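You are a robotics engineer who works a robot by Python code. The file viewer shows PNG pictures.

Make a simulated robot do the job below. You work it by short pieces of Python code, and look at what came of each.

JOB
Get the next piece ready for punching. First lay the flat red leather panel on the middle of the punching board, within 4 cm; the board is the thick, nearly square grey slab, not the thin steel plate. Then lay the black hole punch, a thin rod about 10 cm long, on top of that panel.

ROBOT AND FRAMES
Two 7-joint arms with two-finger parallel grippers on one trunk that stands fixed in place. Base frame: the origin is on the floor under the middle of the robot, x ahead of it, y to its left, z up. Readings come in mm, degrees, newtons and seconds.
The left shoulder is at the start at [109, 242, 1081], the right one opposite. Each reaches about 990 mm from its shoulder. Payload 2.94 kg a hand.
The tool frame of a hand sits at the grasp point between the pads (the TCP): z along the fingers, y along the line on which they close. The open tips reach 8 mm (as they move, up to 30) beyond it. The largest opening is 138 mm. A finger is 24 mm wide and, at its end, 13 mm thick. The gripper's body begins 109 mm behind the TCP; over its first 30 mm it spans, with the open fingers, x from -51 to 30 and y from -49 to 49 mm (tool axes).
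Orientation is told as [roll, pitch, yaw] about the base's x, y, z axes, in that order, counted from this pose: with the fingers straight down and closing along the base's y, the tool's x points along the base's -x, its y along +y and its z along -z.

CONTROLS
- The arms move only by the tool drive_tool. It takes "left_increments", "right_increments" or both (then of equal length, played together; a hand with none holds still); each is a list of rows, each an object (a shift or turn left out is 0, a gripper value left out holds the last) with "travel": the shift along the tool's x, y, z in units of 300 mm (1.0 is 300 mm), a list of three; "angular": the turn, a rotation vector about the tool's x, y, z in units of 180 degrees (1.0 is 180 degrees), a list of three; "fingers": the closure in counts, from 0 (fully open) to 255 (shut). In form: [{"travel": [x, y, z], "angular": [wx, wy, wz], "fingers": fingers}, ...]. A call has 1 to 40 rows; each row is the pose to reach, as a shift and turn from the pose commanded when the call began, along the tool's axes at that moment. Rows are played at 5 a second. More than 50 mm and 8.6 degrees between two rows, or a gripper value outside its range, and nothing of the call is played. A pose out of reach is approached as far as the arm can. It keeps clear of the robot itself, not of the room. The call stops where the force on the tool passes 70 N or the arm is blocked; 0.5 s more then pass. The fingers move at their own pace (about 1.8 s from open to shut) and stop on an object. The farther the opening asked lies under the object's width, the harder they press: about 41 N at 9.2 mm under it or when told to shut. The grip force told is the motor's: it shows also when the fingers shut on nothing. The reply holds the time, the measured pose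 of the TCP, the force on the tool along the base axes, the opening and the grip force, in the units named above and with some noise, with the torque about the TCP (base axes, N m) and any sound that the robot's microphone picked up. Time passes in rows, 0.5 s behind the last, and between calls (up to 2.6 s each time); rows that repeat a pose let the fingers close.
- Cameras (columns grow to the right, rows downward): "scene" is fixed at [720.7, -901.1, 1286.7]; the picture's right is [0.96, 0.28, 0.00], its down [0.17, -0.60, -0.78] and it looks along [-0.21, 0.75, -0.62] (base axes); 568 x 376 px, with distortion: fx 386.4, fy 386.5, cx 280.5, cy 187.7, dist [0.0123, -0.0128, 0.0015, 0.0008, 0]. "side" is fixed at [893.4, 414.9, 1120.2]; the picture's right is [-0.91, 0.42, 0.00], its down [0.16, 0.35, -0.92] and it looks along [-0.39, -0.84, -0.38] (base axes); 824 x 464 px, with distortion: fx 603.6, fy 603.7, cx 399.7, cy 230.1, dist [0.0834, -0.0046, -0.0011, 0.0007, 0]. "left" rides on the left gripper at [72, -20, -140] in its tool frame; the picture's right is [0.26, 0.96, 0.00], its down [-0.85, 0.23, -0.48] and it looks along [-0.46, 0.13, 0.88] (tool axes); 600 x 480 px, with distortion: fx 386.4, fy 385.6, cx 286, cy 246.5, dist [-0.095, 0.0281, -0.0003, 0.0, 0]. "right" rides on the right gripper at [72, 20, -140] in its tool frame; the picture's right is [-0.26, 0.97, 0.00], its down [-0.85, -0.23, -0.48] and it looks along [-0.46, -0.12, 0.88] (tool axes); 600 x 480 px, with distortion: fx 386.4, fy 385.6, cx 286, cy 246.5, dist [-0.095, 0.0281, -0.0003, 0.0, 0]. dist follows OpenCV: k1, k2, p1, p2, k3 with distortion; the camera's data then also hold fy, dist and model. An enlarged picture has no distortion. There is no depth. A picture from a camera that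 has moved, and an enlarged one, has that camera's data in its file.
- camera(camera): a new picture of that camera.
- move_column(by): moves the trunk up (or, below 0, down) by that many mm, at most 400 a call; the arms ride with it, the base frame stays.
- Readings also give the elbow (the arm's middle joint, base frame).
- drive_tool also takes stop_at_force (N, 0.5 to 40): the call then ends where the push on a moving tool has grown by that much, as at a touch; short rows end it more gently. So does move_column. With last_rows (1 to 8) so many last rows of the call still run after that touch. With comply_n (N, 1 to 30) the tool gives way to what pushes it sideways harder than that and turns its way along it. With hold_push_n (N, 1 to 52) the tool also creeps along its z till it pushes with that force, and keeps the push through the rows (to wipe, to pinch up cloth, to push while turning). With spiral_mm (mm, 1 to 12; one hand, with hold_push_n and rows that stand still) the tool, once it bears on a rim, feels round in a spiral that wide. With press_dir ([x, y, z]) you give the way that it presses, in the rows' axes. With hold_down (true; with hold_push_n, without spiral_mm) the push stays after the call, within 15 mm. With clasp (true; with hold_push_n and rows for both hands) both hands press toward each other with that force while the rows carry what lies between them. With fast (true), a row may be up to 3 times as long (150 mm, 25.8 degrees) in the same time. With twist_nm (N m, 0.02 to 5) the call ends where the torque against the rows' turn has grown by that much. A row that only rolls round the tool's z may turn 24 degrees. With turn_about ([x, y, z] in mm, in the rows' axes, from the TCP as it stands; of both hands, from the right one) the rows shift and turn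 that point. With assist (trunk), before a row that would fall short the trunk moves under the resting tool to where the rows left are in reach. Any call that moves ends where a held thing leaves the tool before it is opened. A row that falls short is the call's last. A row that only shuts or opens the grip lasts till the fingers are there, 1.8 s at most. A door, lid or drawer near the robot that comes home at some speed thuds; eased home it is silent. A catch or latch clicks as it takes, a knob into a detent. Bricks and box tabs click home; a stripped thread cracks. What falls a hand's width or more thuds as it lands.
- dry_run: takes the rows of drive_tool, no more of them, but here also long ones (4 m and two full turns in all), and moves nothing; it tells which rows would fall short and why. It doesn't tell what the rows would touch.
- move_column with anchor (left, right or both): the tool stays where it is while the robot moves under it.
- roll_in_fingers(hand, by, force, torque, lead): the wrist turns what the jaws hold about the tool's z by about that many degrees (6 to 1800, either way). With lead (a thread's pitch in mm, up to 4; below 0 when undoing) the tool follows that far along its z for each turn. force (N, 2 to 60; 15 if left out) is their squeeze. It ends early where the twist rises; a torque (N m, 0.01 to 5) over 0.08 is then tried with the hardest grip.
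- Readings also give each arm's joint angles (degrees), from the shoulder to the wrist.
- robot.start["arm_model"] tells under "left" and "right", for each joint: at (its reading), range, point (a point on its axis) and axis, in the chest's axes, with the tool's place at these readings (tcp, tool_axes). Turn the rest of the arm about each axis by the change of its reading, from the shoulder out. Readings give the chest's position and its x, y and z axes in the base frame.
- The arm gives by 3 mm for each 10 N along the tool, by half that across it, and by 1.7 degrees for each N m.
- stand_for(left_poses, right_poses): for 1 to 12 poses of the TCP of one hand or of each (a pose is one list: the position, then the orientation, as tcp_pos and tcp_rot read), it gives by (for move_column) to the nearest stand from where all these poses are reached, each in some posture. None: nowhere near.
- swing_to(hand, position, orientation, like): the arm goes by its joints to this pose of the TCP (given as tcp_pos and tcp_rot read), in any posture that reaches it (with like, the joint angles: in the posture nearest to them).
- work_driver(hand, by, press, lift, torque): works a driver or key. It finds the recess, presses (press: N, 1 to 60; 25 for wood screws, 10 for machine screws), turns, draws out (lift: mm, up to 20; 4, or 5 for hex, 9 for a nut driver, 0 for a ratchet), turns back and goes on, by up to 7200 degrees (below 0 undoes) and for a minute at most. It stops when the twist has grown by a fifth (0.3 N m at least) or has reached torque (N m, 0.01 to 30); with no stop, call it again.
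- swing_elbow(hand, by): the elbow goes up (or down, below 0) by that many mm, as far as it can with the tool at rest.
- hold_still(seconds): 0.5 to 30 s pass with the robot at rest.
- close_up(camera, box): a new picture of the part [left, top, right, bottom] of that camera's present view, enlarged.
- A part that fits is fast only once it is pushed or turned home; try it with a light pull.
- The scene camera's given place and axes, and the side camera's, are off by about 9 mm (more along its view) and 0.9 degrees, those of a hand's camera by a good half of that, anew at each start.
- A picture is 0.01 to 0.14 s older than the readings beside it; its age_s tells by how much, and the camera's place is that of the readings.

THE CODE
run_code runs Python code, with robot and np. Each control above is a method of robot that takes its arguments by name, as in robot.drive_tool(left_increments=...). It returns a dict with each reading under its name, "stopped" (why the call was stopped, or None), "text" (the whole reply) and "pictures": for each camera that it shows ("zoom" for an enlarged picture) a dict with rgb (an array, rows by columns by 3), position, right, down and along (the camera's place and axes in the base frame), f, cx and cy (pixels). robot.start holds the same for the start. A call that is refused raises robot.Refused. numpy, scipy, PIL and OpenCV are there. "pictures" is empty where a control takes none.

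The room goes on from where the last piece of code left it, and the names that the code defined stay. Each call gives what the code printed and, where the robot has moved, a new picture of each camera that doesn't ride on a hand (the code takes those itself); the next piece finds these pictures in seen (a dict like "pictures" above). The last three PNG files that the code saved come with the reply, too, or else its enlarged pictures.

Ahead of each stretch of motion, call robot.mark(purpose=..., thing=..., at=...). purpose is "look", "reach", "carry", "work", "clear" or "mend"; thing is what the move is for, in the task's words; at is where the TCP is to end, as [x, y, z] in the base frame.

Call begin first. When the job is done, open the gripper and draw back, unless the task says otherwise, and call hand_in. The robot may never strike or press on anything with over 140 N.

Request:
begin()

```text
The code runs in /workdir/runs/start0.
time: 0.0
left_tcp_pos: [510.2, -5.2, 997.0]
left_tcp_rot: [0.1, 0.0, 0.0]
left_contact_force: [-0.2, 0.5, 0.3]
left_wrist_torque: [-0.01, 0.01, -0.02]
left_grip_width: 137.9
left_gripper_force: 0.1
left_joint angles: [95.9, 35.7, -44.5, 114.2, 103.2, -114.9, 101.4]
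left_elbow: [476.8, 319.7, 1102.3]
right_tcp_pos: [368.8, -443.6, 1020.1]
right_tcp_rot: [0.0, 0.0, -0.1]
right_contact_force: [0.1, 0.5, 0.9]
right_wrist_torque: [0.01, -0.01, -0.01]
right_grip_width: 138.2
right_gripper_force: 0.1
right_joint angles: [48.9, 139.9, -24.3, 132.7, 136.4, -79.1, 25.2]
right_elbow: [20.7, -511.4, 1321.5]
trunk travel left (down, up): [-236.0, 498.0]
chest position: [64.1, -0.2, 1065.1]
chest axes: [[0.9839, 0.0, -0.1787], [0.0, 1.0, 0.0003], [0.1787, -0.0003, 0.9839]]
at 0 s; pictures: scene, side
```

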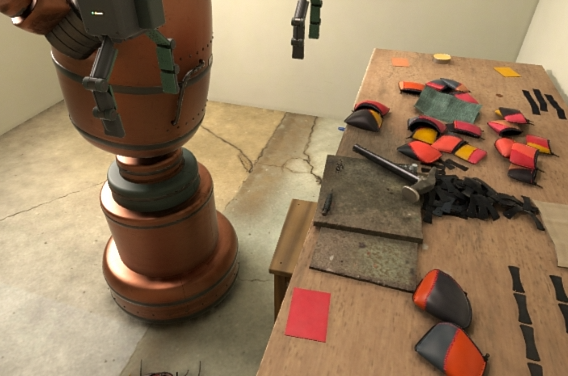

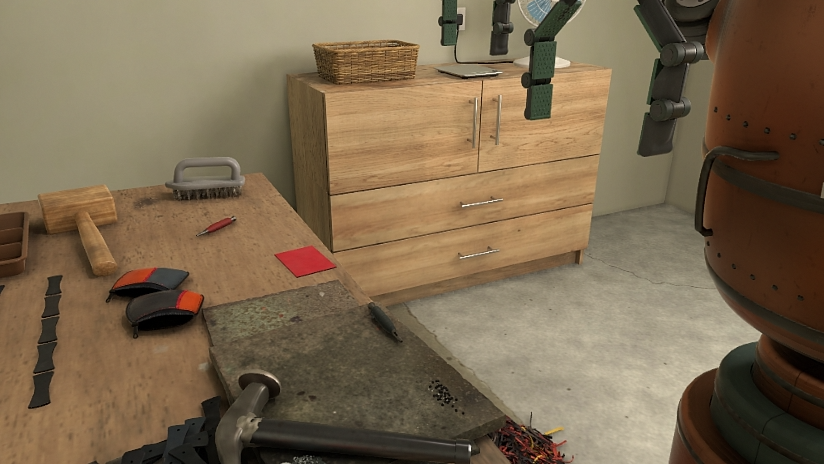

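```python
from PIL import Image
import cv2
def save(p,name):
    Image.fromarray(p['rgb']).save(name)
print(robot.start.keys())
print(robot.start['pictures']['scene'].keys())
for k,v in robot.start['pictures'].items():
    print(k,{a:b for a,b in v.items() if a!='rgb'})
z1=robot.close_up(camera='scene',box=[270,130,470,350])['pictures']['zoom']
print({a:b for a,b in z1.items() if a!='rgb'}, z1['rgb'].shape)
save(z1,'z1.png')
z2=robot.close_up(camera='side',box=[190,230,530,464])['pictures']['zoom']
save(z2,'z2.png')
print({a:b for a,b in z2.items() if a!='rgb'}, z2['rgb'].shape)
print(robot.start['arm_model'])
```

```text
dict_keys(['stopped', 'text', 'time', 'left_tcp_pos', 'left_tcp_rot', 'left_contact_force', 'left_wrist_torque', 'left_grip_width', 'left_gripper_force', 'left_joint angles', 'left_elbow', 'right_tcp_pos', 'right_tcp_rot', 'right_contact_force', 'right_wrist_torque', 'right_grip_width', 'right_gripper_force', 'right_joint angles', 'right_elbow', 'trunk travel left (down, up)', 'chest position', 'chest axes', 'pictures', 'arm_model'])
dict_keys(['position', 'right', 'down', 'along', 'f', 'cx', 'cy', 'fy', 'dist', 'model', 'age_s', 'rgb'])
scene {'position': array([ 720.7, -901.1, 1286.7]), 'right': array([0.9614, 0.275 , 0.    ]), 'down': array([ 0.1714, -0.5993, -0.782 ]), 'along': array([-0.215 ,  0.7518, -0.6233]), 'f': 386.4, 'cx': 280.5, 'cy': 187.7, 'fy': 386.5, 'dist': array([ 0.0123, -0.0128,  0.0015,  0.0008,  0.    ]), 'model': 'radial', 'age_s': 0.086}
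right {'position': array([ 295.6, -424.3, 1160.5]), 'right': array([ 2.613e-01,  9.653e-01, -3.000e-04]), 'down': array([ 0.8491, -0.2297,  0.4758]), 'along': array([ 0.4592, -0.1246, -0.8796]), 'f': 386.4, 'cx': 286.0, 'cy': 246.5, 'fy': 385.6, 'dist': array([-0.095 ,  0.0281, -0.0003,  0.    ,  0.    ]), 'model': 'radial', 'age_s': 0.112}
left {'position': array([ 438.8,  -27. , 1137.7]), 'right': array([-0.2627,  0.9649,  0.001 ]), 'down': array([0.8486, 0.2305, 0.4761]), 'along': array([ 0.4591,  0.126 , -0.8793]), 'f': 386.4, 'cx': 286.0, 'cy': 246.5, 'fy': 385.6, 'dist': array([-0.095 ,  0.0281, -0.0003,  0.    ,  0.    ]), 'model': 'radial', 'age_s': 0.089}
side {'position': array([ 893.4,  414.9, 1120.2]), 'right': array([-0.9067,  0.4219,  0.    ]), 'down': array([ 0.1608,  0.3456, -0.9245]), 'along': array([-0.39  , -0.8382, -0.3811]), 'f': 603.6, 'cx': 399.7, 'cy': 230.1, 'fy': 603.7, 'dist': array([ 0.0834, -0.0046, -0.0011,  0.0007,  0.    ]), 'model': 'radial', 'age_s': 0.099}
{'position': array([ 720.7, -901.1, 1286.7]), 'right': array([0.9614, 0.275 , 0.    ]), 'down': array([ 0.1714, -0.5993, -0.782 ]), 'along': array([-0.215 ,  0.7518, -0.6233]), 'f': 663.3, 'cx': 130.7, 'cy': 99.0, 'age_s': 0.086} (377, 568, 3)
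{'position': array([ 893.4,  414.9, 1120.2]), 'right': array([-0.9067,  0.4219,  0.    ]), 'down': array([ 0.1608,  0.3456, -0.9245]), 'along': array([-0.39  , -0.8382, -0.3811]), 'f': 1199.7, 'cx': 489.5, 'cy': 0.1, 'age_s': 0.099} (460, 824, 3)
{'left': {'at': [95.9, 35.73, -44.5, 114.18, 103.18, -114.92, 101.39], 'range': [[-66.0, 170.0], [-23.0, 147.0], [-147.0, 147.0], [2.0, 144.0], [-164.0, 164.0], [-115.0, 115.0], [-172.0, 172.0]], 'point': [[19.6, 175.2, 0.1], [41.4, 242.0, 23.1], [147.3, 272.9, 44.1], [399.1, 318.0, 109.2], [400.6, 216.6, 163.4], [404.7, -5.3, 264.8], [414.5, -5.3, 210.7]], 'axis': [[0.0001, -0.9554, -0.2953], [-0.1031, -0.2937, 0.9503], [-0.943, -0.275, -0.1873], [0.2979, -0.4472, -0.8434], [0.2511, 0.8891, -0.3827], [-0.9647, 0.1972, -0.1749], [-0.1784, 0.0001, 0.984]], 'slides': [False, False, False, False, False, False, False], 'tcp': [450.6, -5.3, 12.0], 'tool_axes': [[-0.984, -0.0004, -0.1784], [-0.0004, 1.0, -0.0001], [0.1784, -0.0001, -0.984]]}, 'right': {'at': [48.93, 139.89, -24.26, 132.75, 136.42, -79.09, 25.22], 'range': [[-66.0, 170.0], [-23.0, 147.0], [-147.0, 147.0], [2.0, 144.0], [-164.0, 164.0], [-115.0, 115.0], [-172.0, 172.0]], 'point': [[19.6, -174.7, 0.1], [36.1, -246.4, 7.3], [-9.7, -324.9, 73.4], [-89.2, -510.4, 243.4], [20.2, -482.0, 264.9], [261.0, -442.9, 263.4], [270.8, -442.9, 209.3]], 'axis': [[-0.0001, -0.9553, 0.2958], [-0.6568, -0.2229, -0.7203], [-0.4075, -0.6989, 0.5878], [-0.3086, 0.7112, 0.6316], [0.9078, 0.4186, -0.0278], [0.4195, -0.9045, 0.0766], [0.1786, -0.0005, -0.9839]], 'slides': [False, False, False, False, False, False, False], 'tcp': [306.9, -443.0, 10.5], 'tool_axes': [[-0.9839, -0.0004, -0.1786], [-0.0003, 1.0, -0.0006], [0.1786, -0.0005, -0.9839]]}}
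at 0 s; pictures: z1.png, z2.png
```

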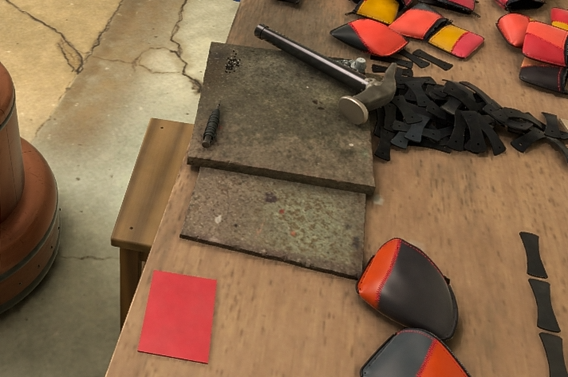

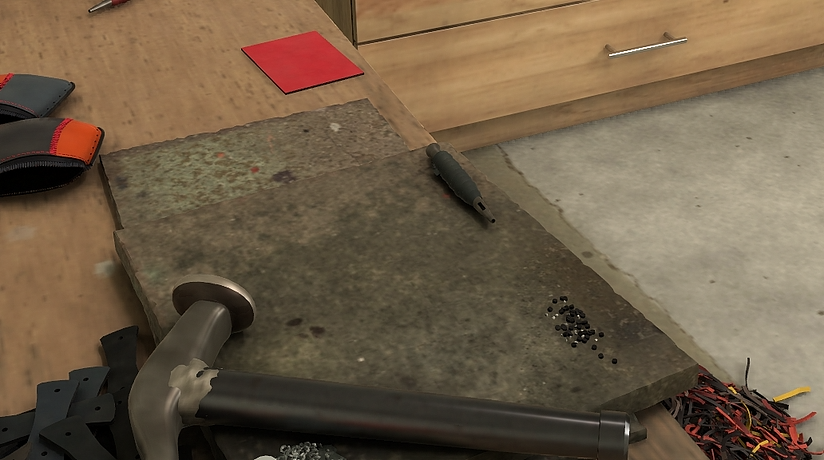

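```python
zs1=robot.close_up(camera='scene',box=[265,280,355,345])['pictures']['zoom']
save(zs1,'z1.png')
zd1=robot.close_up(camera='side',box=[255,230,375,300])['pictures']['zoom']
save(zd1,'z2.png')
a=robot.camera(camera='right')['pictures']['right'];b=robot.camera(camera='left')['pictures']['left']
R0,L0=a,b
Image.fromarray(np.hstack([b['rgb'],a['rgb']])).save('z3.png')
for z in (zs1,zd1): print({a:b for a,b in z.items() if a!='rgb'}, z['rgb'].shape)
```

```text
{'position': array([ 720.7, -901.1, 1286.7]), 'right': array([0.9614, 0.275 , 0.    ]), 'down': array([ 0.1714, -0.5993, -0.782 ]), 'along': array([-0.215 ,  0.7518, -0.6233]), 'f': 2248.1, 'cx': 112.8, 'cy': -535.3, 'age_s': 0.086} (377, 568, 3)
{'position': array([ 893.4,  414.9, 1120.2]), 'right': array([-0.9067,  0.4219,  0.    ]), 'down': array([ 0.1608,  0.3456, -0.9245]), 'along': array([-0.39  , -0.8382, -0.3811]), 'f': 3968.9, 'cx': 966.9, 'cy': 0.5, 'age_s': 0.099} (460, 824, 3)
at 0 s; pictures: z1.png, z2.png, z3.png
```

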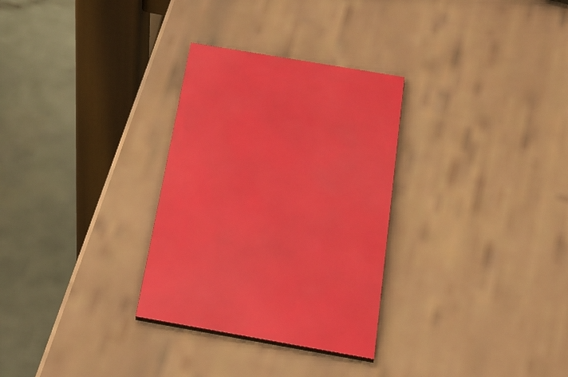

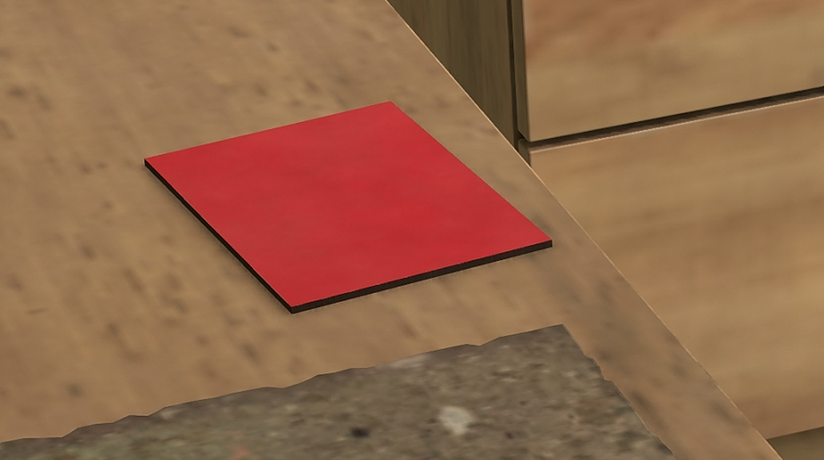

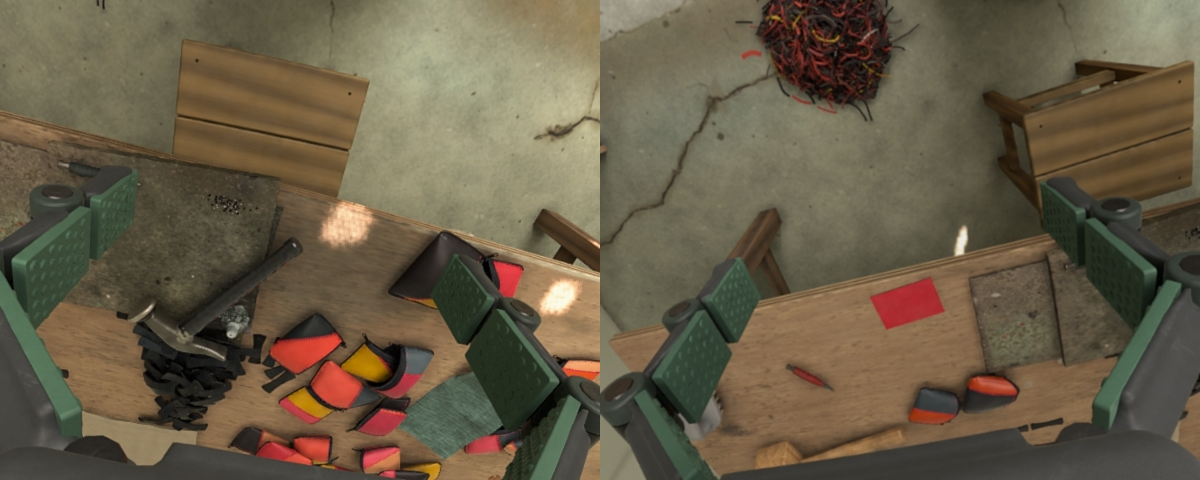

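```python
zr1=robot.close_up(camera='right',box=[250,260,370,340])['pictures']['zoom']; save(zr1,'z1.png')
zl1=robot.close_up(camera='left',box=[0,130,320,380])['pictures']['zoom']; save(zl1,'z2.png')
zr2=robot.close_up(camera='right',box=[350,190,600,390])['pictures']['zoom']; save(zr2,'z3.png')
def ray(p,u,v):
    if 'dist' in p:
        K=np.array([[p['f'],0,p['cx']],[0,p.get('fy',p['f']),p['cy']],[0,0,1]])
        x,y=cv2.undistortPoints(np.array([[[u,v]]],float),K,np.array(p['dist'])).ravel()
    else:
        x=(u-p['cx'])/p['f'];y=(v-p['cy'])/p['f']
    d=np.array(p['along'])+x*np.array(p['right'])+y*np.array(p['down'])
    return np.array(p['position'],float),d/np.linalg.norm(d)
def tri(*obs):
    A=np.zeros((3,3));b=np.zeros(3);rs=[]
    for p,u,v in obs:
        o,d=ray(p,u,v);M=np.eye(3)-np.outer(d,d);A+=M;b+=M@o;rs.append((o,M))
    X=np.linalg.solve(A,b)
    return X.round(1),[round(float(np.linalg.norm(M@(X-o))),1) for o,M in rs]
def onz(p,u,v,z):
    o,d=ray(p,u,v);return (o+d*(z-o[2])/d[2]).round(1)
def proj(p,X):
    d=np.array(X,float)-p['position']
    c=np.array([d@p['right'],d@p['down'],d@p['along']])
    K=np.array([[p['f'],0,p['cx']],[0,p.get('fy',p['f']),p['cy']],[0,0,1]])
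    return cv2.projectPoints(c[None],np.zeros(3),np.zeros(3),K,np.array(p.get('dist',np.zeros(5)),float))[0].ravel()
def redquad(p,seed=None):
    im=p['rgb'].astype(int)
    m=((im[...,0]>120)&(im[...,0]-im[...,1]>90)&(im[...,1]-im[...,2]<18)).astype(np.uint8)
    cs,_=cv2.findContours(m,cv2.RETR_EXTERNAL,cv2.CHAIN_APPROX_NONE)
    c=max(cs,key=cv2.contourArea)
    q=cv2.approxPolyDP(c,0.03*cv2.arcLength(c,True),True).reshape(-1,2)
    return q
for z in (zs1,zd1,zr1): print(redquad(z).tolist())
```

```text
[[191, 43], [136, 315], [372, 358], [403, 77]]
[[549, 239], [389, 101], [146, 158], [290, 305]]
[[402, 126], [99, 225], [180, 385], [471, 296]]
at 0 s; pictures: z1.png, z2.png, z3.png
```

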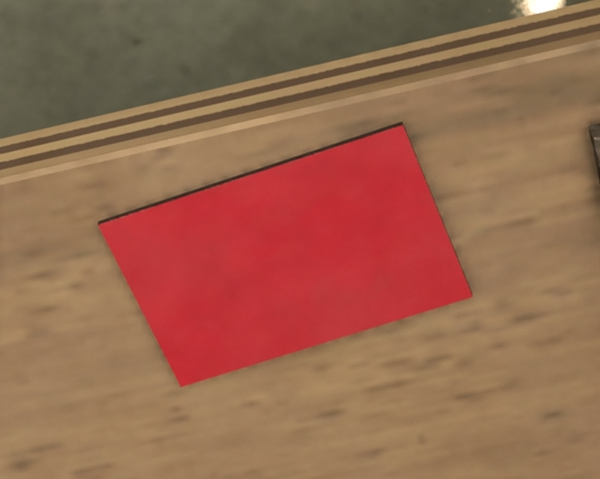

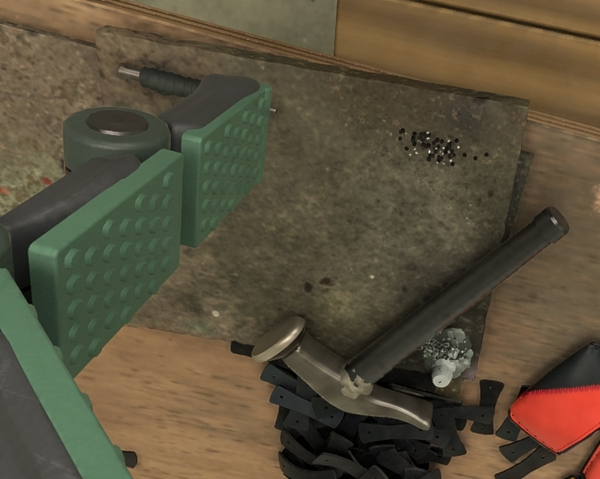

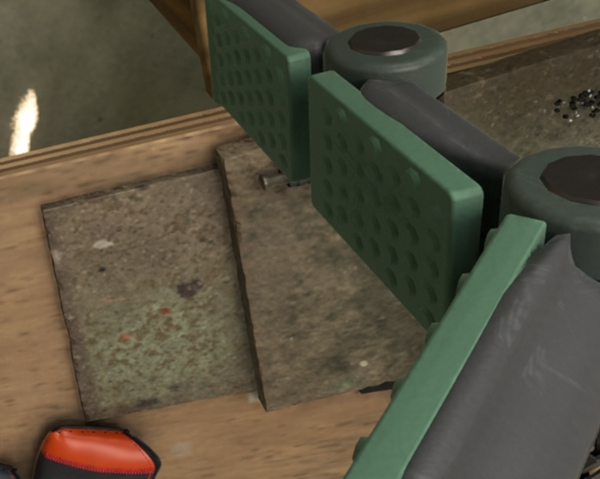

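```python
# A near robot,+y ; B near robot,-y ; C far,-y ; D far,+y
cor={'A':[(zs1,191,43),(zd1,551,240),(zr1,402,125)],
'B':[(zs1,136,316),(zd1,391,101),(zr1,99,224)],
'C':[(zs1,373,358),(zd1,145,158),(zr1,180,386)],
'D':[(zs1,404,77),(zd1,291,306),(zr1,471,296)]}
for k,o in cor.items():
    print(k,tri(*o),tri(o[0],o[1]),tri(o[0],o[2]),tri(o[1],o[2]))
print('board')
bo={'nm':[(z1,187,157),(z2,431,144),(zl1,96,28),(zr2,219,147)],
'np':[(z1,211,42),(z2,698,364),(zl1,529,103)],
'fm':[(z1,375,187),(z2,114,232),(zr2,268,410)]}
for k,o in bo.items():
    print(k,tri(*o),tri(o[0],o[1]),tri(o[0],o[2]),tri(o[1],o[2]))
print('punch')
print(tri((z1,205,146),(z2,431,149),(zl1,119,71),(zr2,262,181)))
print(tri((z1,218,103),(z2,493,221),(zl1,277,110)))
zs2=robot.close_up(camera='scene',box=[300,145,440,250])['pictures']['zoom']; save(zs2,'z1.png')
zd2=robot.close_up(camera='side',box=[340,290,450,355])['pictures']['zoom']; save(zd2,'z2.png')
zs3=robot.close_up(camera='scene',box=[305,185,355,225])['pictures']['zoom']; save(zs3,'z3.png')
```

```text
A (array([ 613.8, -446.5,  679.5]), [7.8, 6.8, 4.6]) (array([ 613. , -451.5,  679.6]), [6.5, 6.5]) (array([ 619.1, -443.9,  669.2]), [2.5, 2.5]) (array([ 610. , -441.6,  686. ]), [0.2, 0.2])
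B (array([ 624.1, -545.2,  679.9]), [7.5, 6.5, 6.1]) (array([ 622.9, -551.5,  680.4]), [5.4, 5.4]) (array([ 629., -544.,  670.]), [3.7, 3.7]) (array([ 620.9, -537.8,  687.1]), [0.5, 0.5])
C (array([ 693.5, -538.6,  679.1]), [7.7, 6.4, 6.5]) (array([ 692.4, -545.5,  679.9]), [5.2, 5.2]) (array([ 699.5, -536.8,  668.7]), [3.8, 3.8]) (array([ 689.6, -531.1,  686.1]), [0.8, 0.8])
D (array([ 683.1, -439.6,  678.7]), [8.3, 6.9, 5.3]) (array([ 682.5, -445.7,  679.1]), [6.5, 6.5]) (array([ 689.8, -436.3,  667.5]), [2.7, 2.7]) (array([ 678.6, -434.3,  685.2]), [0.3, 0.3])
board
nm (array([ 612.8, -277.2,  693.2]), [6.4, 9.2, 5.1, 6.4]) (array([ 617. , -284.7,  698.3]), [3.1, 3.1]) (array([ 614.8, -275.6,  686.4]), [3.5, 3.5]) (array([ 612.1, -275.4,  698.7]), [6.7, 6.7])
np (array([587.3,   1.3, 696. ]), [13.9, 11.3, 6.2]) (array([589.1,  -3.8, 697.3]), [12.0, 12.0]) (array([593.3,   9. , 679.4]), [4.4, 4.4]) (array([581. ,   4.2, 707.1]), [1.6, 1.6])
fm (array([ 844.1, -262.6,  696. ]), [11.3, 8.1, 7.5]) (array([ 844.2, -272. ,  695.8]), [8.0, 8.0]) (array([ 857.4, -252.1,  680.6]), [3.1, 3.1]) (array([ 836.8, -257.7,  702.5]), [1.0, 1.0])
punch
(array([ 630.7, -256.7,  704.6]), [10.1, 9.1, 3.5, 2.8])
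(array([ 630.6, -159.8,  702. ]), [10.4, 10.8, 5.6])
at 0 s; pictures: z1.png, z2.png, z3.png
```

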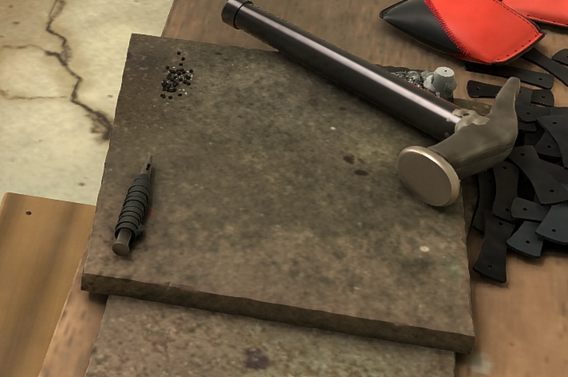

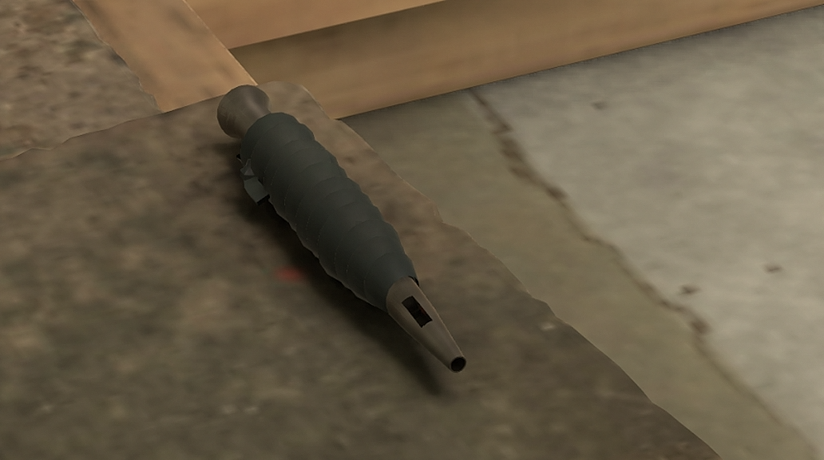

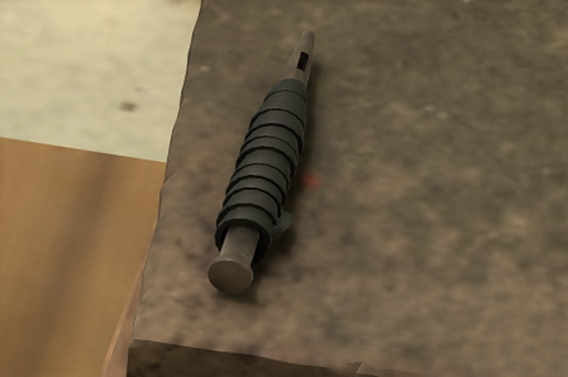

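```python
from scipy.spatial.transform import Rotation as Rot, Slerp
from scipy.optimize import least_squares
RZ0=np.diag([-1.,1,-1])
def Rm(rpy): return Rot.from_euler('xyz',rpy,degrees=True).as_matrix()@RZ0
def rows_for(p0,rpy0,poses):
    R0_=Rm(rpy0);out=[]
    for p,rpy,f in poses:
        r={'travel':(R0_.T@(np.array(p,float)-np.array(p0,float))/300).tolist(),
           'angular':(Rot.from_matrix(R0_.T@Rm(rpy)).as_rotvec(degrees=True)/180).tolist()}
        if f is not None: r['fingers']=int(round(f))
        out.append(r)
    return out
st=robot.start
for yaw in (96,-84):
    rows=rows_for(st['right_tcp_pos'],st['right_tcp_rot'],[([653,-492,790],[0,0,yaw],None),([653,-492,700],[0,0,yaw],None),([680,-330,790],[0,0,yaw],None),([715,-131,720],[0,0,yaw],None),([630,-208,725],[0,0,yaw-6],None)])
    print(yaw,robot.dry_run(right_increments=rows)['text'])

# bundle adjustment: error of each camera in its own axes
for z in (z1,zs1,zs2,zs3): z['cam']='scene'
for z in (z2,zd1,zd2): z['cam']='side'
for z in (zr1,zr2,R0): z['cam']='right'
for z in (zl1,L0): z['cam']='left'
cams=['scene','side','left','right']
sig={'scene':(6,0.55),'side':(6,0.55),'left':(3,0.32),'right':(3,0.32)}
def corr(p,e):
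    C=np.array([p['right'],p['down'],p['along']]).T
    U,_,Vt=np.linalg.svd(C);C=U@Vt
    q=dict(p);C2=C@Rot.from_rotvec(e[3:],degrees=True).as_matrix()
    q['position']=np.array(p['position'])+C@e[:3];q['right'],q['down'],q['along']=C2.T
    return q
def ba(pts,same_z=(),extra=None,verbose=True):
    names=list(pts)
    x0=np.concatenate([np.zeros(24)]+[tri(*[o[:3] for o in pts[n]])[0] for n in names])
    def res(x):
        E={c:x[6*i:6*i+6] for i,c in enumerate(cams)}
        P={n:x[24+3*i:27+3*i] for i,n in enumerate(names)}
        r=[]
        for n in names:
            for o in pts[n]:
                p,u,v=o[:3];s=o[3] if len(o)>3 else 0.7
                oo,d=ray(corr(p,E[p['cam']]),u,v);w=P[n]-oo
                r+=list((w-d*(w@d))/s)
        for c in cams: r+=list(E[c][:3]/sig[c][0]/np.array([1,1,1.5]))+list(E[c][3:]/sig[c][1])
        for g,s in same_z:
            zz=np.array([P[n][2] for n in g]);r+=list((zz-zz.mean())/s)
        if extra: r+=list(extra(P,E))
        return np.array(r)
    s=least_squares(res,x0)
    x=s.x;cov=np.linalg.inv(s.jac.T@s.jac);sd=np.sqrt(np.diag(cov))
    E={c:x[6*i:6*i+6] for i,c in enumerate(cams)};P={n:x[24+3*i:27+3*i] for i,n in enumerate(names)}
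    if verbose:
        for c in cams: print(c,E[c].round(2))
        for i,n in enumerate(names): print(n,P[n].round(1),sd[24+3*i:27+3*i].round(1),tri(*[(corr(o[0],E[o[0]['cam']]),o[1],o[2]) for o in pts[n]])[1])
        print('cost',s.cost)
    return E,P
pts={k:[o+(0.5,) for o in v] for k,v in cor.items()}
pts['nm']=[(zs2,82,273,1.5),(zl1,96,30,2),(zr2,221,149,2)]
pts['np']=[(zs2,132,33,1.5),(z2,698,364,1.5),(zl1,529,105,1.5)]
pts['fm']=[(zs2,475,337,1.5),(z2,114,232,1.5),(zr2,268,410,1.5)]
pts['tip']=[(zs3,309,33,1),(zd2,458,364,0.6),(zl1,277,110,1)]
pts['wdot']=[(zs2,333,128,.7),(z2,361,360,.7),(zl1,372,277,.7)]
pts['bdot']=[(zs2,424,249,.7),(zl1,215,313,.7),(zr2,364,363,.7)]
pts['dk1']=[(zs2,349,158,1),(z2,316,330,1),(zl1,325,281,1)]
pts['wspot']=[(z1,218,219,1),(zd1,456,419,1),(zr2,102,244,1)]
pts['rspot']=[(z1,280,209,1),(z2,254,169,1),(zr2,164,311,1)]
E,P=ba(pts,[('ABCD',0.2),(['nm','np','fm','wdot','bdot','dk1'],0.7)])
```

```text
96 every row is in reach
-84 every row is in reach
scene [ 3.   -2.01  7.05  0.47 -0.72 -0.79]
side [-3.13  3.   -2.27 -0.24  0.09  0.3 ]
left [-2.04 -0.24  2.79  0.17 -0.08 -0.24]
right [ 0.   -1.2  -6.31  0.15 -0.12  0.32]
A [ 612.3 -442.1  678.9] [2.9 2.9 4.3] [0.1, 0.2, 0.3]
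B [ 622.9 -541.   678.9] [3.  3.3 4.3] [0.3, 0.2, 0.4]
C [ 692.2 -533.8  678.9] [3.3 3.3 4.3] [0.1, 0.1, 0.2]
D [ 681.6 -434.8  678.9] [3.1 3.  4.3] [0.2, 0.0, 0.2]
nm [ 608.2 -272.2  698.8] [3.  3.  4.1] [1.8, 1.3, 2.7]
np [584.2   2.8 699. ] [2.9 3.2 4.2] [0.6, 0.5, 0.7]
fm [ 841.6 -256.7  699. ] [3.8 3.2 4.1] [0.7, 0.6, 0.8]
tip [ 628.6 -155.   706.8] [2.9 2.8 4.1] [0.4, 0.4, 0.7]
wdot [743.9 -75.9 699.4] [3.3 3.  4.1] [0.4, 0.5, 0.6]
bdot [ 810.2 -187.8  699.4] [3.6 3.  4.1] [0.2, 0.2, 0.4]
dk1 [ 757.4 -109.2  699.6] [3.4 3.  4.1] [0.2, 0.2, 0.3]
wspot [ 666.7 -353.   684.6] [3.1 2.9 4.2] [0.1, 0.3, 0.3]
rspot [ 736.6 -317.6  685.6] [3.3 2.9 4.2] [1.8, 1.4, 1.0]
cost 16.054970921518667
at 0 s; pictures: scene, side
```

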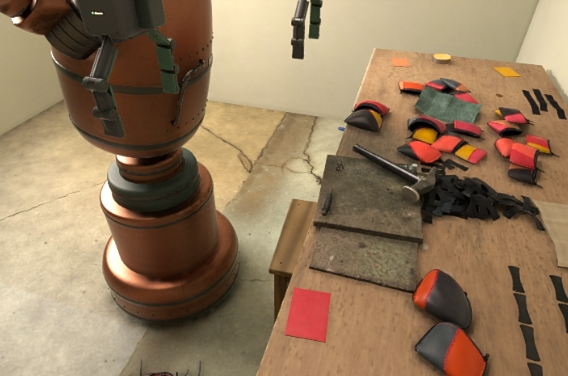

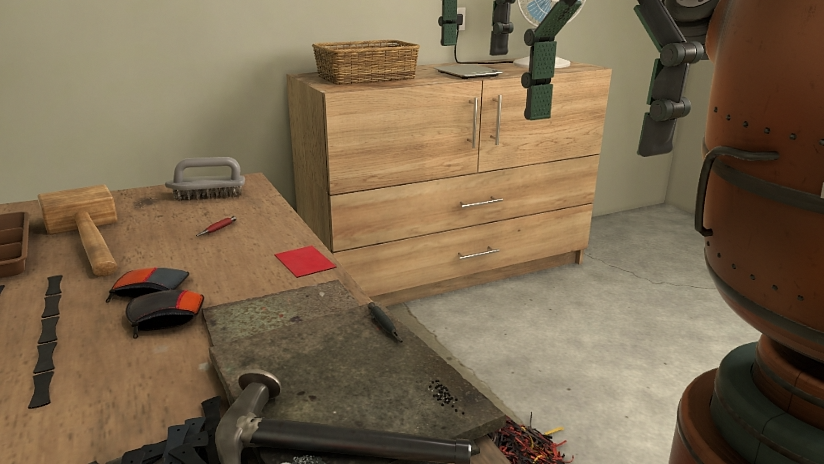

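```python
def path(ctrl,rpy0,rpy1,n,f0=None,f1=None):
    # Bezier curve with eased timing
    from math import comb
    ctrl=np.array(ctrl,float);m=len(ctrl)-1
    tt=np.linspace(0,1,400)
    B=sum(np.outer(comb(m,i)*tt**i*(1-tt)**(m-i),ctrl[i]) for i in range(m+1))
    L=np.r_[0,np.cumsum(np.linalg.norm(np.diff(B,axis=0),axis=1))]
    out=[]
    for k in range(1,n+1):
        s=0.5-0.5*np.cos(np.pi*k/n)
        p=[np.interp(s*L[-1],L,B[:,j]) for j in range(3)]
        out.append((p,np.array(rpy0)*(1-s)+np.array(rpy1)*s,None if f1 is None else f0+(f1-f0)*s))
    return out
cs=corr(zs1,E['scene']);print('table edge',onz(cs,171,3,676.5),onz(cs,40,374,676.5))
p0=st['right_tcp_pos'];r0=st['right_tcp_rot']
robot.mark(purpose='reach',thing='red leather panel',at=[652,-488,701])
goal=[652,-488,755]
r=robot.drive_tool(right_increments=rows_for(p0,r0,path([p0,[640,-486,880],goal],r0,[0,0,96],19,0,98)))
print(r['text'])
R1=robot.camera(camera='right')['pictures']['right'];R1['cam']='right';save(R1,'z1.png')
zd3=robot.close_up(camera='side',box=[240,190,380,300])['pictures']['zoom']; save(zd3,'z2.png');zd3['cam']='side'
zs4=robot.close_up(camera='scene',box=[250,250,370,350])['pictures']['zoom']; save(zs4,'z3.png');zs4['cam']='scene'
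```

```text
table edge [ 601.  -426.5  676.5] [ 601.2 -565.7  676.5]
time: 4.2
left_tcp_pos: [510.6, -5.5, 996.7]
left_tcp_rot: [0.1, 0.1, 0.0]
left_contact_force: [0.0, 0.5, 0.4]
left_wrist_torque: [-0.03, 0.0, -0.03]
left_grip_width: 137.9
left_gripper_force: 0.1
left_joint angles: [95.9, 35.7, -44.6, 114.1, 103.1, -114.9, 101.3]
left_elbow: [476.8, 319.7, 1102.3]
right_tcp_pos: [652.4, -487.3, 756.4]
right_tcp_rot: [0.2, 0.1, 96.1]
right_contact_force: [0.4, -0.1, 0.6]
right_wrist_torque: [-0.03, 0.0, 0.0]
right_grip_width: 86.2
right_gripper_force: 0.0
right_joint angles: [52.5, 69.5, -36.1, 90.1, 78.0, -94.7, -69.2]
right_elbow: [299.9, -554.4, 992.5]
right joints allow a turn about the tool's z of: [250.0, -100.0]
trunk travel left (down, up): [-236.0, 498.0]
chest position: [64.0, -0.3, 1065.3]
chest axes: [[0.9839, 0.0001, -0.1785], [0.0, 1.0, 0.0004], [0.1785, -0.0004, 0.9839]]
at 4 s; pictures: scene, side, z1.png, z2.png, z3.png
```

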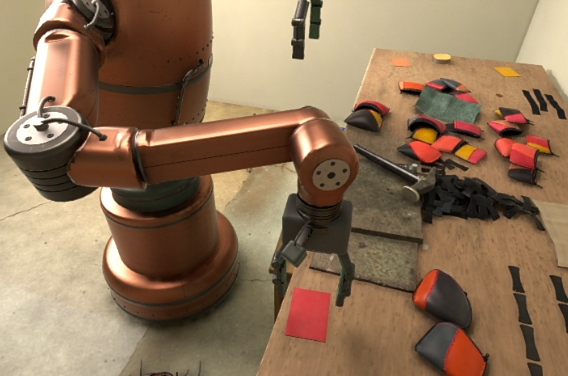

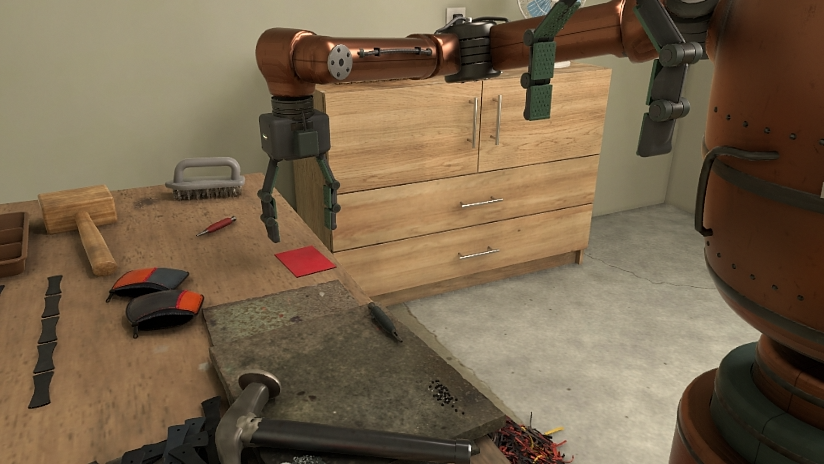

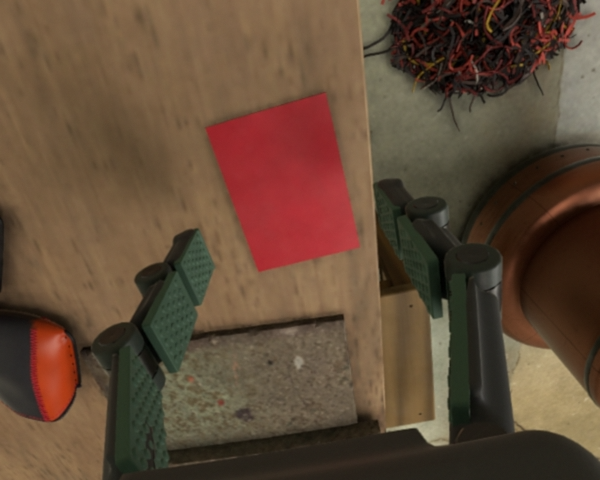

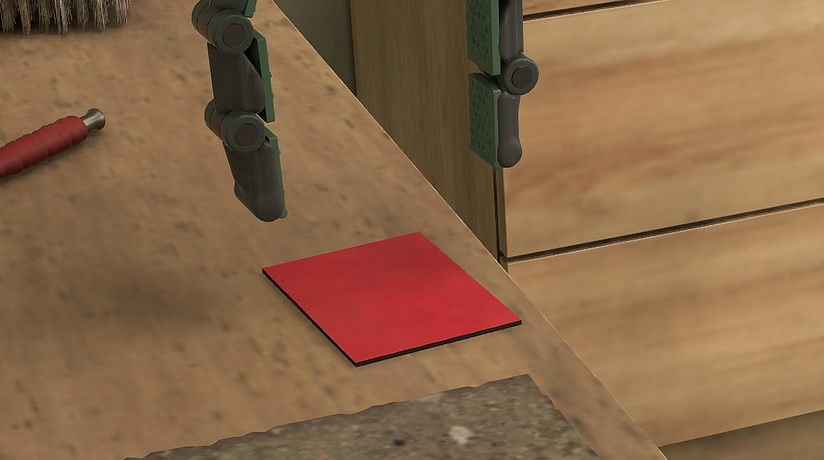

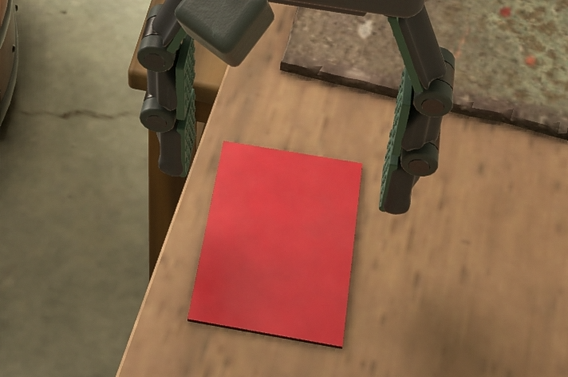

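```python
zr3=robot.close_up(camera='right',box=[150,70,430,294])['pictures']['zoom']; save(zr3,'z1.png');zr3['cam']='right'
print(redquad(zr3).tolist())
zd4=robot.close_up(camera='side',box=[250,195,350,255])['pictures']['zoom']; save(zd4,'z2.png');zd4['cam']='side'
zs5=robot.close_up(camera='scene',box=[268,265,358,320])['pictures']['zoom']; save(zs5,'z3.png');zs5['cam']='scene'
for k in 'ABCD': print(k,proj(corr(zr3,E['right']),P[k]).round(1))
```

```text
[[373, 55], [123, 129], [234, 430], [444, 378]]
A [437.3 376.9]
B [365.7  47.4]
C [111.2 121.6]
D [225.  427.7]
at 4 s; pictures: z1.png, z2.png, z3.png
```

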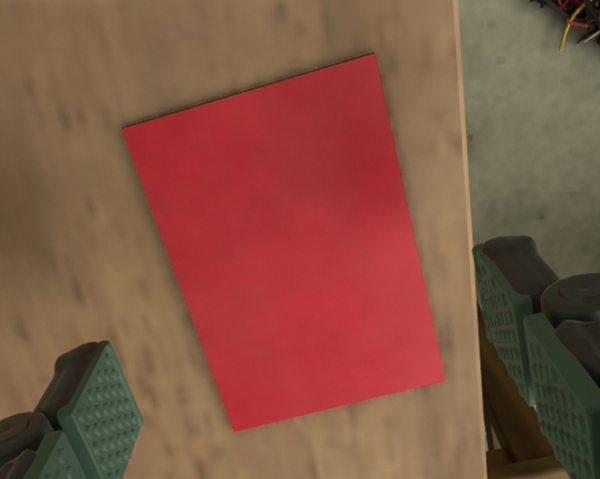

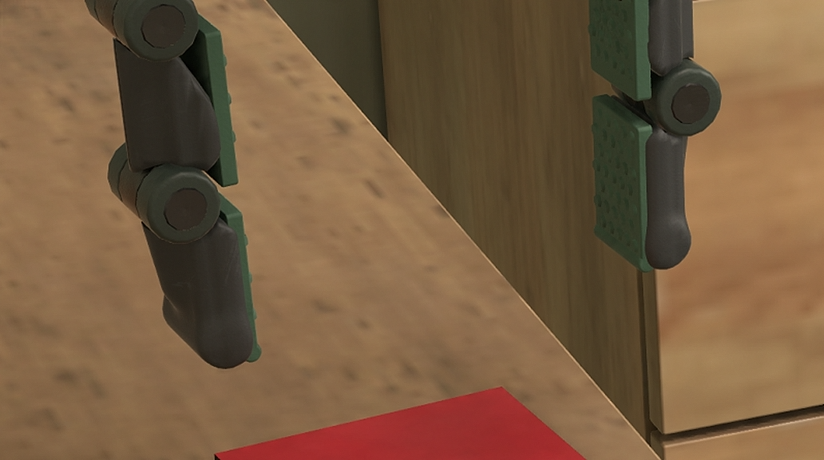

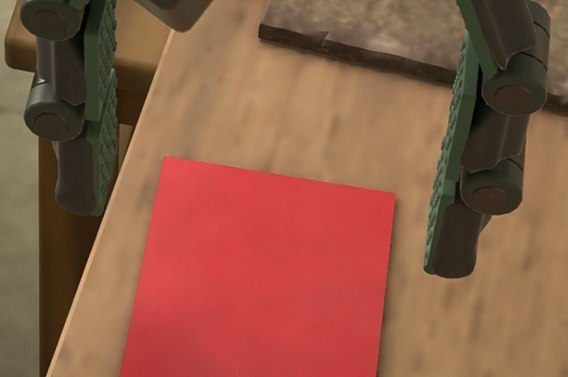

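```python
for k,(u,v) in dict(A=(445,379),B=(374,54),C=(122,129),D=(234,431)).items(): pts[k].append((zr3,u,v,0.5))
pts['wspot'].append((R1,298,363,1));pts['rspot'].append((R1,221,401,1))
pts['f+-']=[(zr3,107,340,.8),(zs5,425,272,.8)]
pts['f--']=[(zr3,143,420,.8),(zd4,260,360,.8)]
pts['f++']=[(zr3,473,245,.8),(zs5,103,216,.8),(zd4,595,236,.8)]
pts['f-+']=[(zr3,481,325,2),(zd4,642,273,.8)]
tp=np.array(r['right_tcp_pos']);tR=Rm(r['right_tcp_rot'])
def extra(P,E):
    o=[]
    for n,(x,y) in {'f+-':(12,-43.1),'f--':(-12,-43.1),'f++':(12,43.1),'f-+':(-12,43.1)}.items():
        t=tR.T@(P[n]-tp);o+=[(t[0]-x)/1.0,(t[1]-y)/1.0]
    return o
SZ=[('ABCD',0.2),(['nm','np','fm','wdot','bdot','dk1'],0.7),(['f+-','f--','f++','f-+'],0.5)]
E,P=ba(pts,SZ,extra)
c=np.mean([P[k] for k in 'ABCD'],0);d=(P['A']-P['B'])+(P['D']-P['C']);e=(P['D']-P['A'])+(P['C']-P['B'])
print(c,np.degrees(np.arctan2(d[1],d[0])),np.degrees(np.arctan2(e[1],e[0])),np.linalg.norm(d)/2,np.linalg.norm(e)/2)
```

```text
scene [ 1.73 -1.64  5.35  0.48 -0.74 -0.92]
side [-1.21  3.43 -3.03 -0.22  0.02  0.18]
left [-1.36 -0.92  1.85  0.22  0.   -0.31]
right [-2.36 -2.97 -8.33  0.11  0.02  0.24]
A [ 611.3 -442.5  678. ] [0.5 0.6 3.1] [0.1, 0.2, 0.2, 0.2]
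B [ 622.2 -541.6  678. ] [0.6 0.7 3.1] [0.3, 0.2, 0.2, 0.2]
C [ 691.7 -534.1  678.1] [0.6 0.7 3.1] [0.2, 0.1, 0.2, 0.3]
D [ 680.8 -434.8  678. ] [0.6 0.6 3.1] [0.1, 0.1, 0.3, 0.3]
nm [ 606.9 -271.9  698.4] [1.4 1.5 3.1] [1.7, 1.6, 2.9]
np [582.6   3.5 698.7] [1.7 2.1 3.2] [0.5, 0.5, 0.7]
fm [ 841.  -255.7  698.5] [1.5 1.5 3.1] [0.8, 0.6, 0.7]
tip [ 627.4 -154.5  706.4] [1.2 1.4 3.1] [0.2, 0.5, 0.6]
wdot [742.7 -74.9 699. ] [1.4 1.5 3.1] [0.4, 0.5, 0.6]
bdot [ 809.4 -186.7  699. ] [1.4 1.2 3.1] [0.3, 0.4, 0.6]
dk1 [ 756.3 -108.2  699.2] [1.4 1.5 3.1] [0.3, 0.2, 0.3]
wspot [ 665.8 -352.7  684.1] [0.8 0.9 3.1] [0.2, 0.3, 0.4, 0.5]
rspot [ 735.8 -317.5  684.4] [0.9 1.  3.1] [2.2, 1.3, 0.6, 1.3]
f+- [ 696.7 -494.6  727.3] [0.7 0.7 3.1] [0.2, 0.2]
f-- [ 694.1 -470.8  727.1] [0.7 0.7 3. ] [0.0, 0.0]
f++ [ 609.6 -503.8  727.4] [0.6 0.7 3.1] [0.4, 0.4, 0.1]
f-+ [ 607.3 -480.3  727.2] [0.7 0.9 3.1] [1.1, 1.1]
cost 23.321574465682833
[ 651.49872541 -488.238197    678.0455704 ] 96.28500695504405 6.236977721526004 99.82228372083439 69.94474373974481
at 4 s; pictures: none, as the robot has not moved
```

```python
def brief(r):
    print('t',r['time'],'stop',r['stopped'],'pos',r['right_tcp_pos'],'rot',r['right_tcp_rot'],'F',r['right_contact_force'],'T',r['right_wrist_torque'],'w',r['right_grip_width'],'gf',r['right_gripper_force'])
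def go(poses,**kw):
    global r
    r=robot.drive_tool(right_increments=rows_for(r['right_tcp_pos'],r['right_tcp_rot'],poses),**kw);brief(r);return r
YAW=[0,0,96.2]
robot.mark(purpose='reach',thing='red leather panel',at=[651.5,-488,704])
go(path([r['right_tcp_pos'],[651.5,-488.2,711]],r['right_tcp_rot'],YAW,5,98,108))
go([([651.5,-488.2,z],YAW,None) for z in np.arange(709.5,697,-1.5)],stop_at_force=3)
print(r['text'])
def views(sidebox,scenebox):
    global Rk,zdk,zsk
    Rk=robot.camera(camera='right')['pictures']['right'];Rk['cam']='right';save(Rk,'z1.png')
    zdk=robot.close_up(camera='side',box=sidebox)['pictures']['zoom']; save(zdk,'z2.png');zdk['cam']='side'
    zsk=robot.close_up(camera='scene',box=scenebox)['pictures']['zoom']; save(zsk,'z3.png');zsk['cam']='scene'
views([255,220,365,290],[265,280,355,345])
```

```text
t 5.8 stop None pos [651.6, -486.7, 710.6] rot [-0.1, 0.0, 96.2] F [0.0, -0.8, -0.1] T [0.02, 0.0, 0.01] w 79.5 gf 0.0
t 7.4 stop stopped in row 5 (right hand): the force on the tool changed by as much as was asked; the commanded pose now lies on the row's line, as far along as the tool got pos [651.4, -491.3, 706.7] rot [0.0, 0.0, 96.2] F [-1.0, 1.1, 1.2] T [0.04, 0.09, 0.0] w 79.5 gf 0.7
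time: 7.4
left_tcp_pos: [510.5, -5.4, 996.6]
left_tcp_rot: [0.1, 0.1, 0.0]
left_contact_force: [-0.1, 0.2, 0.0]
left_wrist_torque: [-0.03, 0.04, -0.01]
left_grip_width: 137.9
left_gripper_force: 0.1
left_joint angles: [95.9, 35.7, -44.6, 114.1, 103.1, -114.9, 101.3]
left_elbow: [475.9, 317.7, 1103.5]
right_tcp_pos: [651.4, -491.3, 706.7]
right_tcp_rot: [0.0, 0.0, 96.2]
right_contact_force: [-1.0, 1.1, 1.2]
right_wrist_torque: [0.04, 0.09, 0.0]
right_grip_width: 79.5
right_gripper_force: 0.7
right_joint angles: [49.4, 67.3, -37.5, 88.1, 75.1, -90.2, -70.4]
right_elbow: [299.0, -552.5, 969.6]
right joints allow a turn about the tool's z of: [260.0, -100.0]
trunk travel left (down, up): [-237.0, 497.0]
chest position: [64.0, -0.1, 1065.3]
chest axes: [[0.9839, 0.0, -0.1785], [0.0, 1.0, 0.0002], [0.1785, -0.0002, 0.9839]]
stopped in row 5 (right hand): the force on the tool changed by as much as was asked; the commanded pose now lies on the row's line, as far along as the tool got
at 7 s; pictures: scene, side, z1.png, z2.png, z3.png
```

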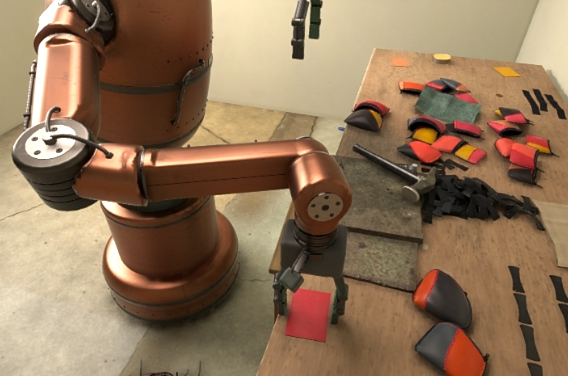

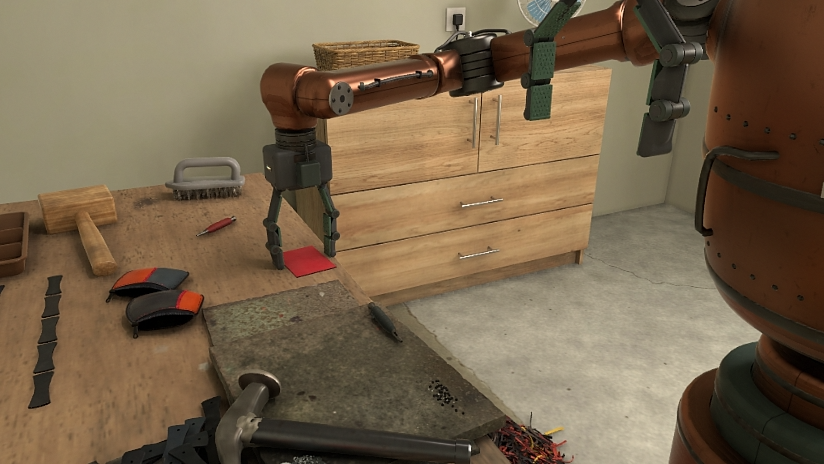

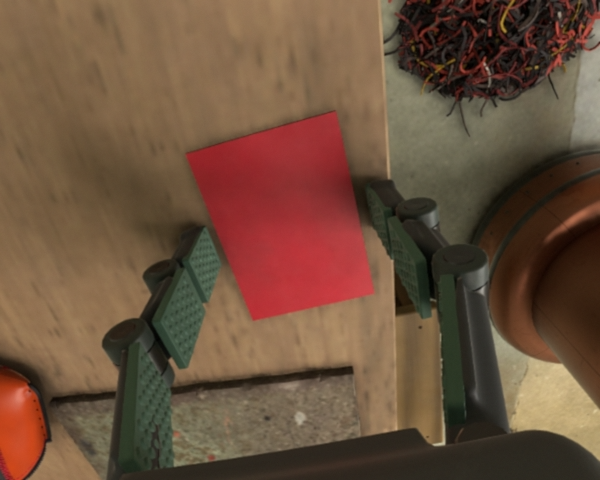

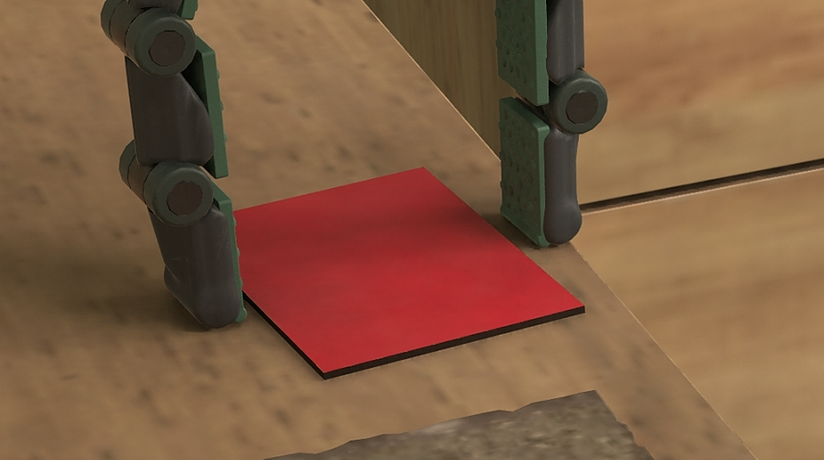

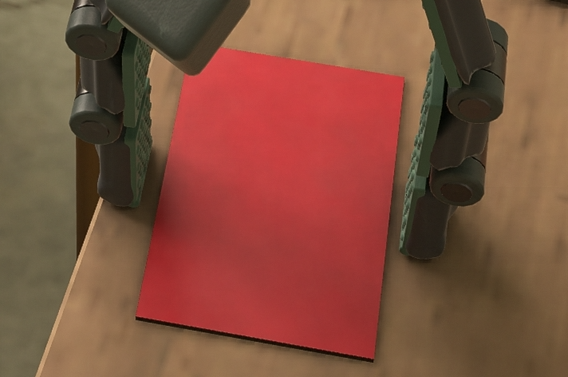

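```python
robot.mark(purpose='reach',thing='red leather panel',at=[651.4,-491,706])
r=robot.drive_tool(right_increments=[{'travel':[0,0,0.8/300],'fingers':f} for f in (116,124,131,136,136)]);brief(r)
views([255,220,365,290],[265,280,355,345])
```

```text
t 9.3 stop None pos [651.2, -489.1, 709.4] rot [0.0, 0.1, 96.2] F [-1.8, -0.1, 7.6] T [0.02, 0.07, 0.01] w 64.3 gf 1.0
at 9 s; pictures: scene, side, z1.png, z2.png, z3.png
```

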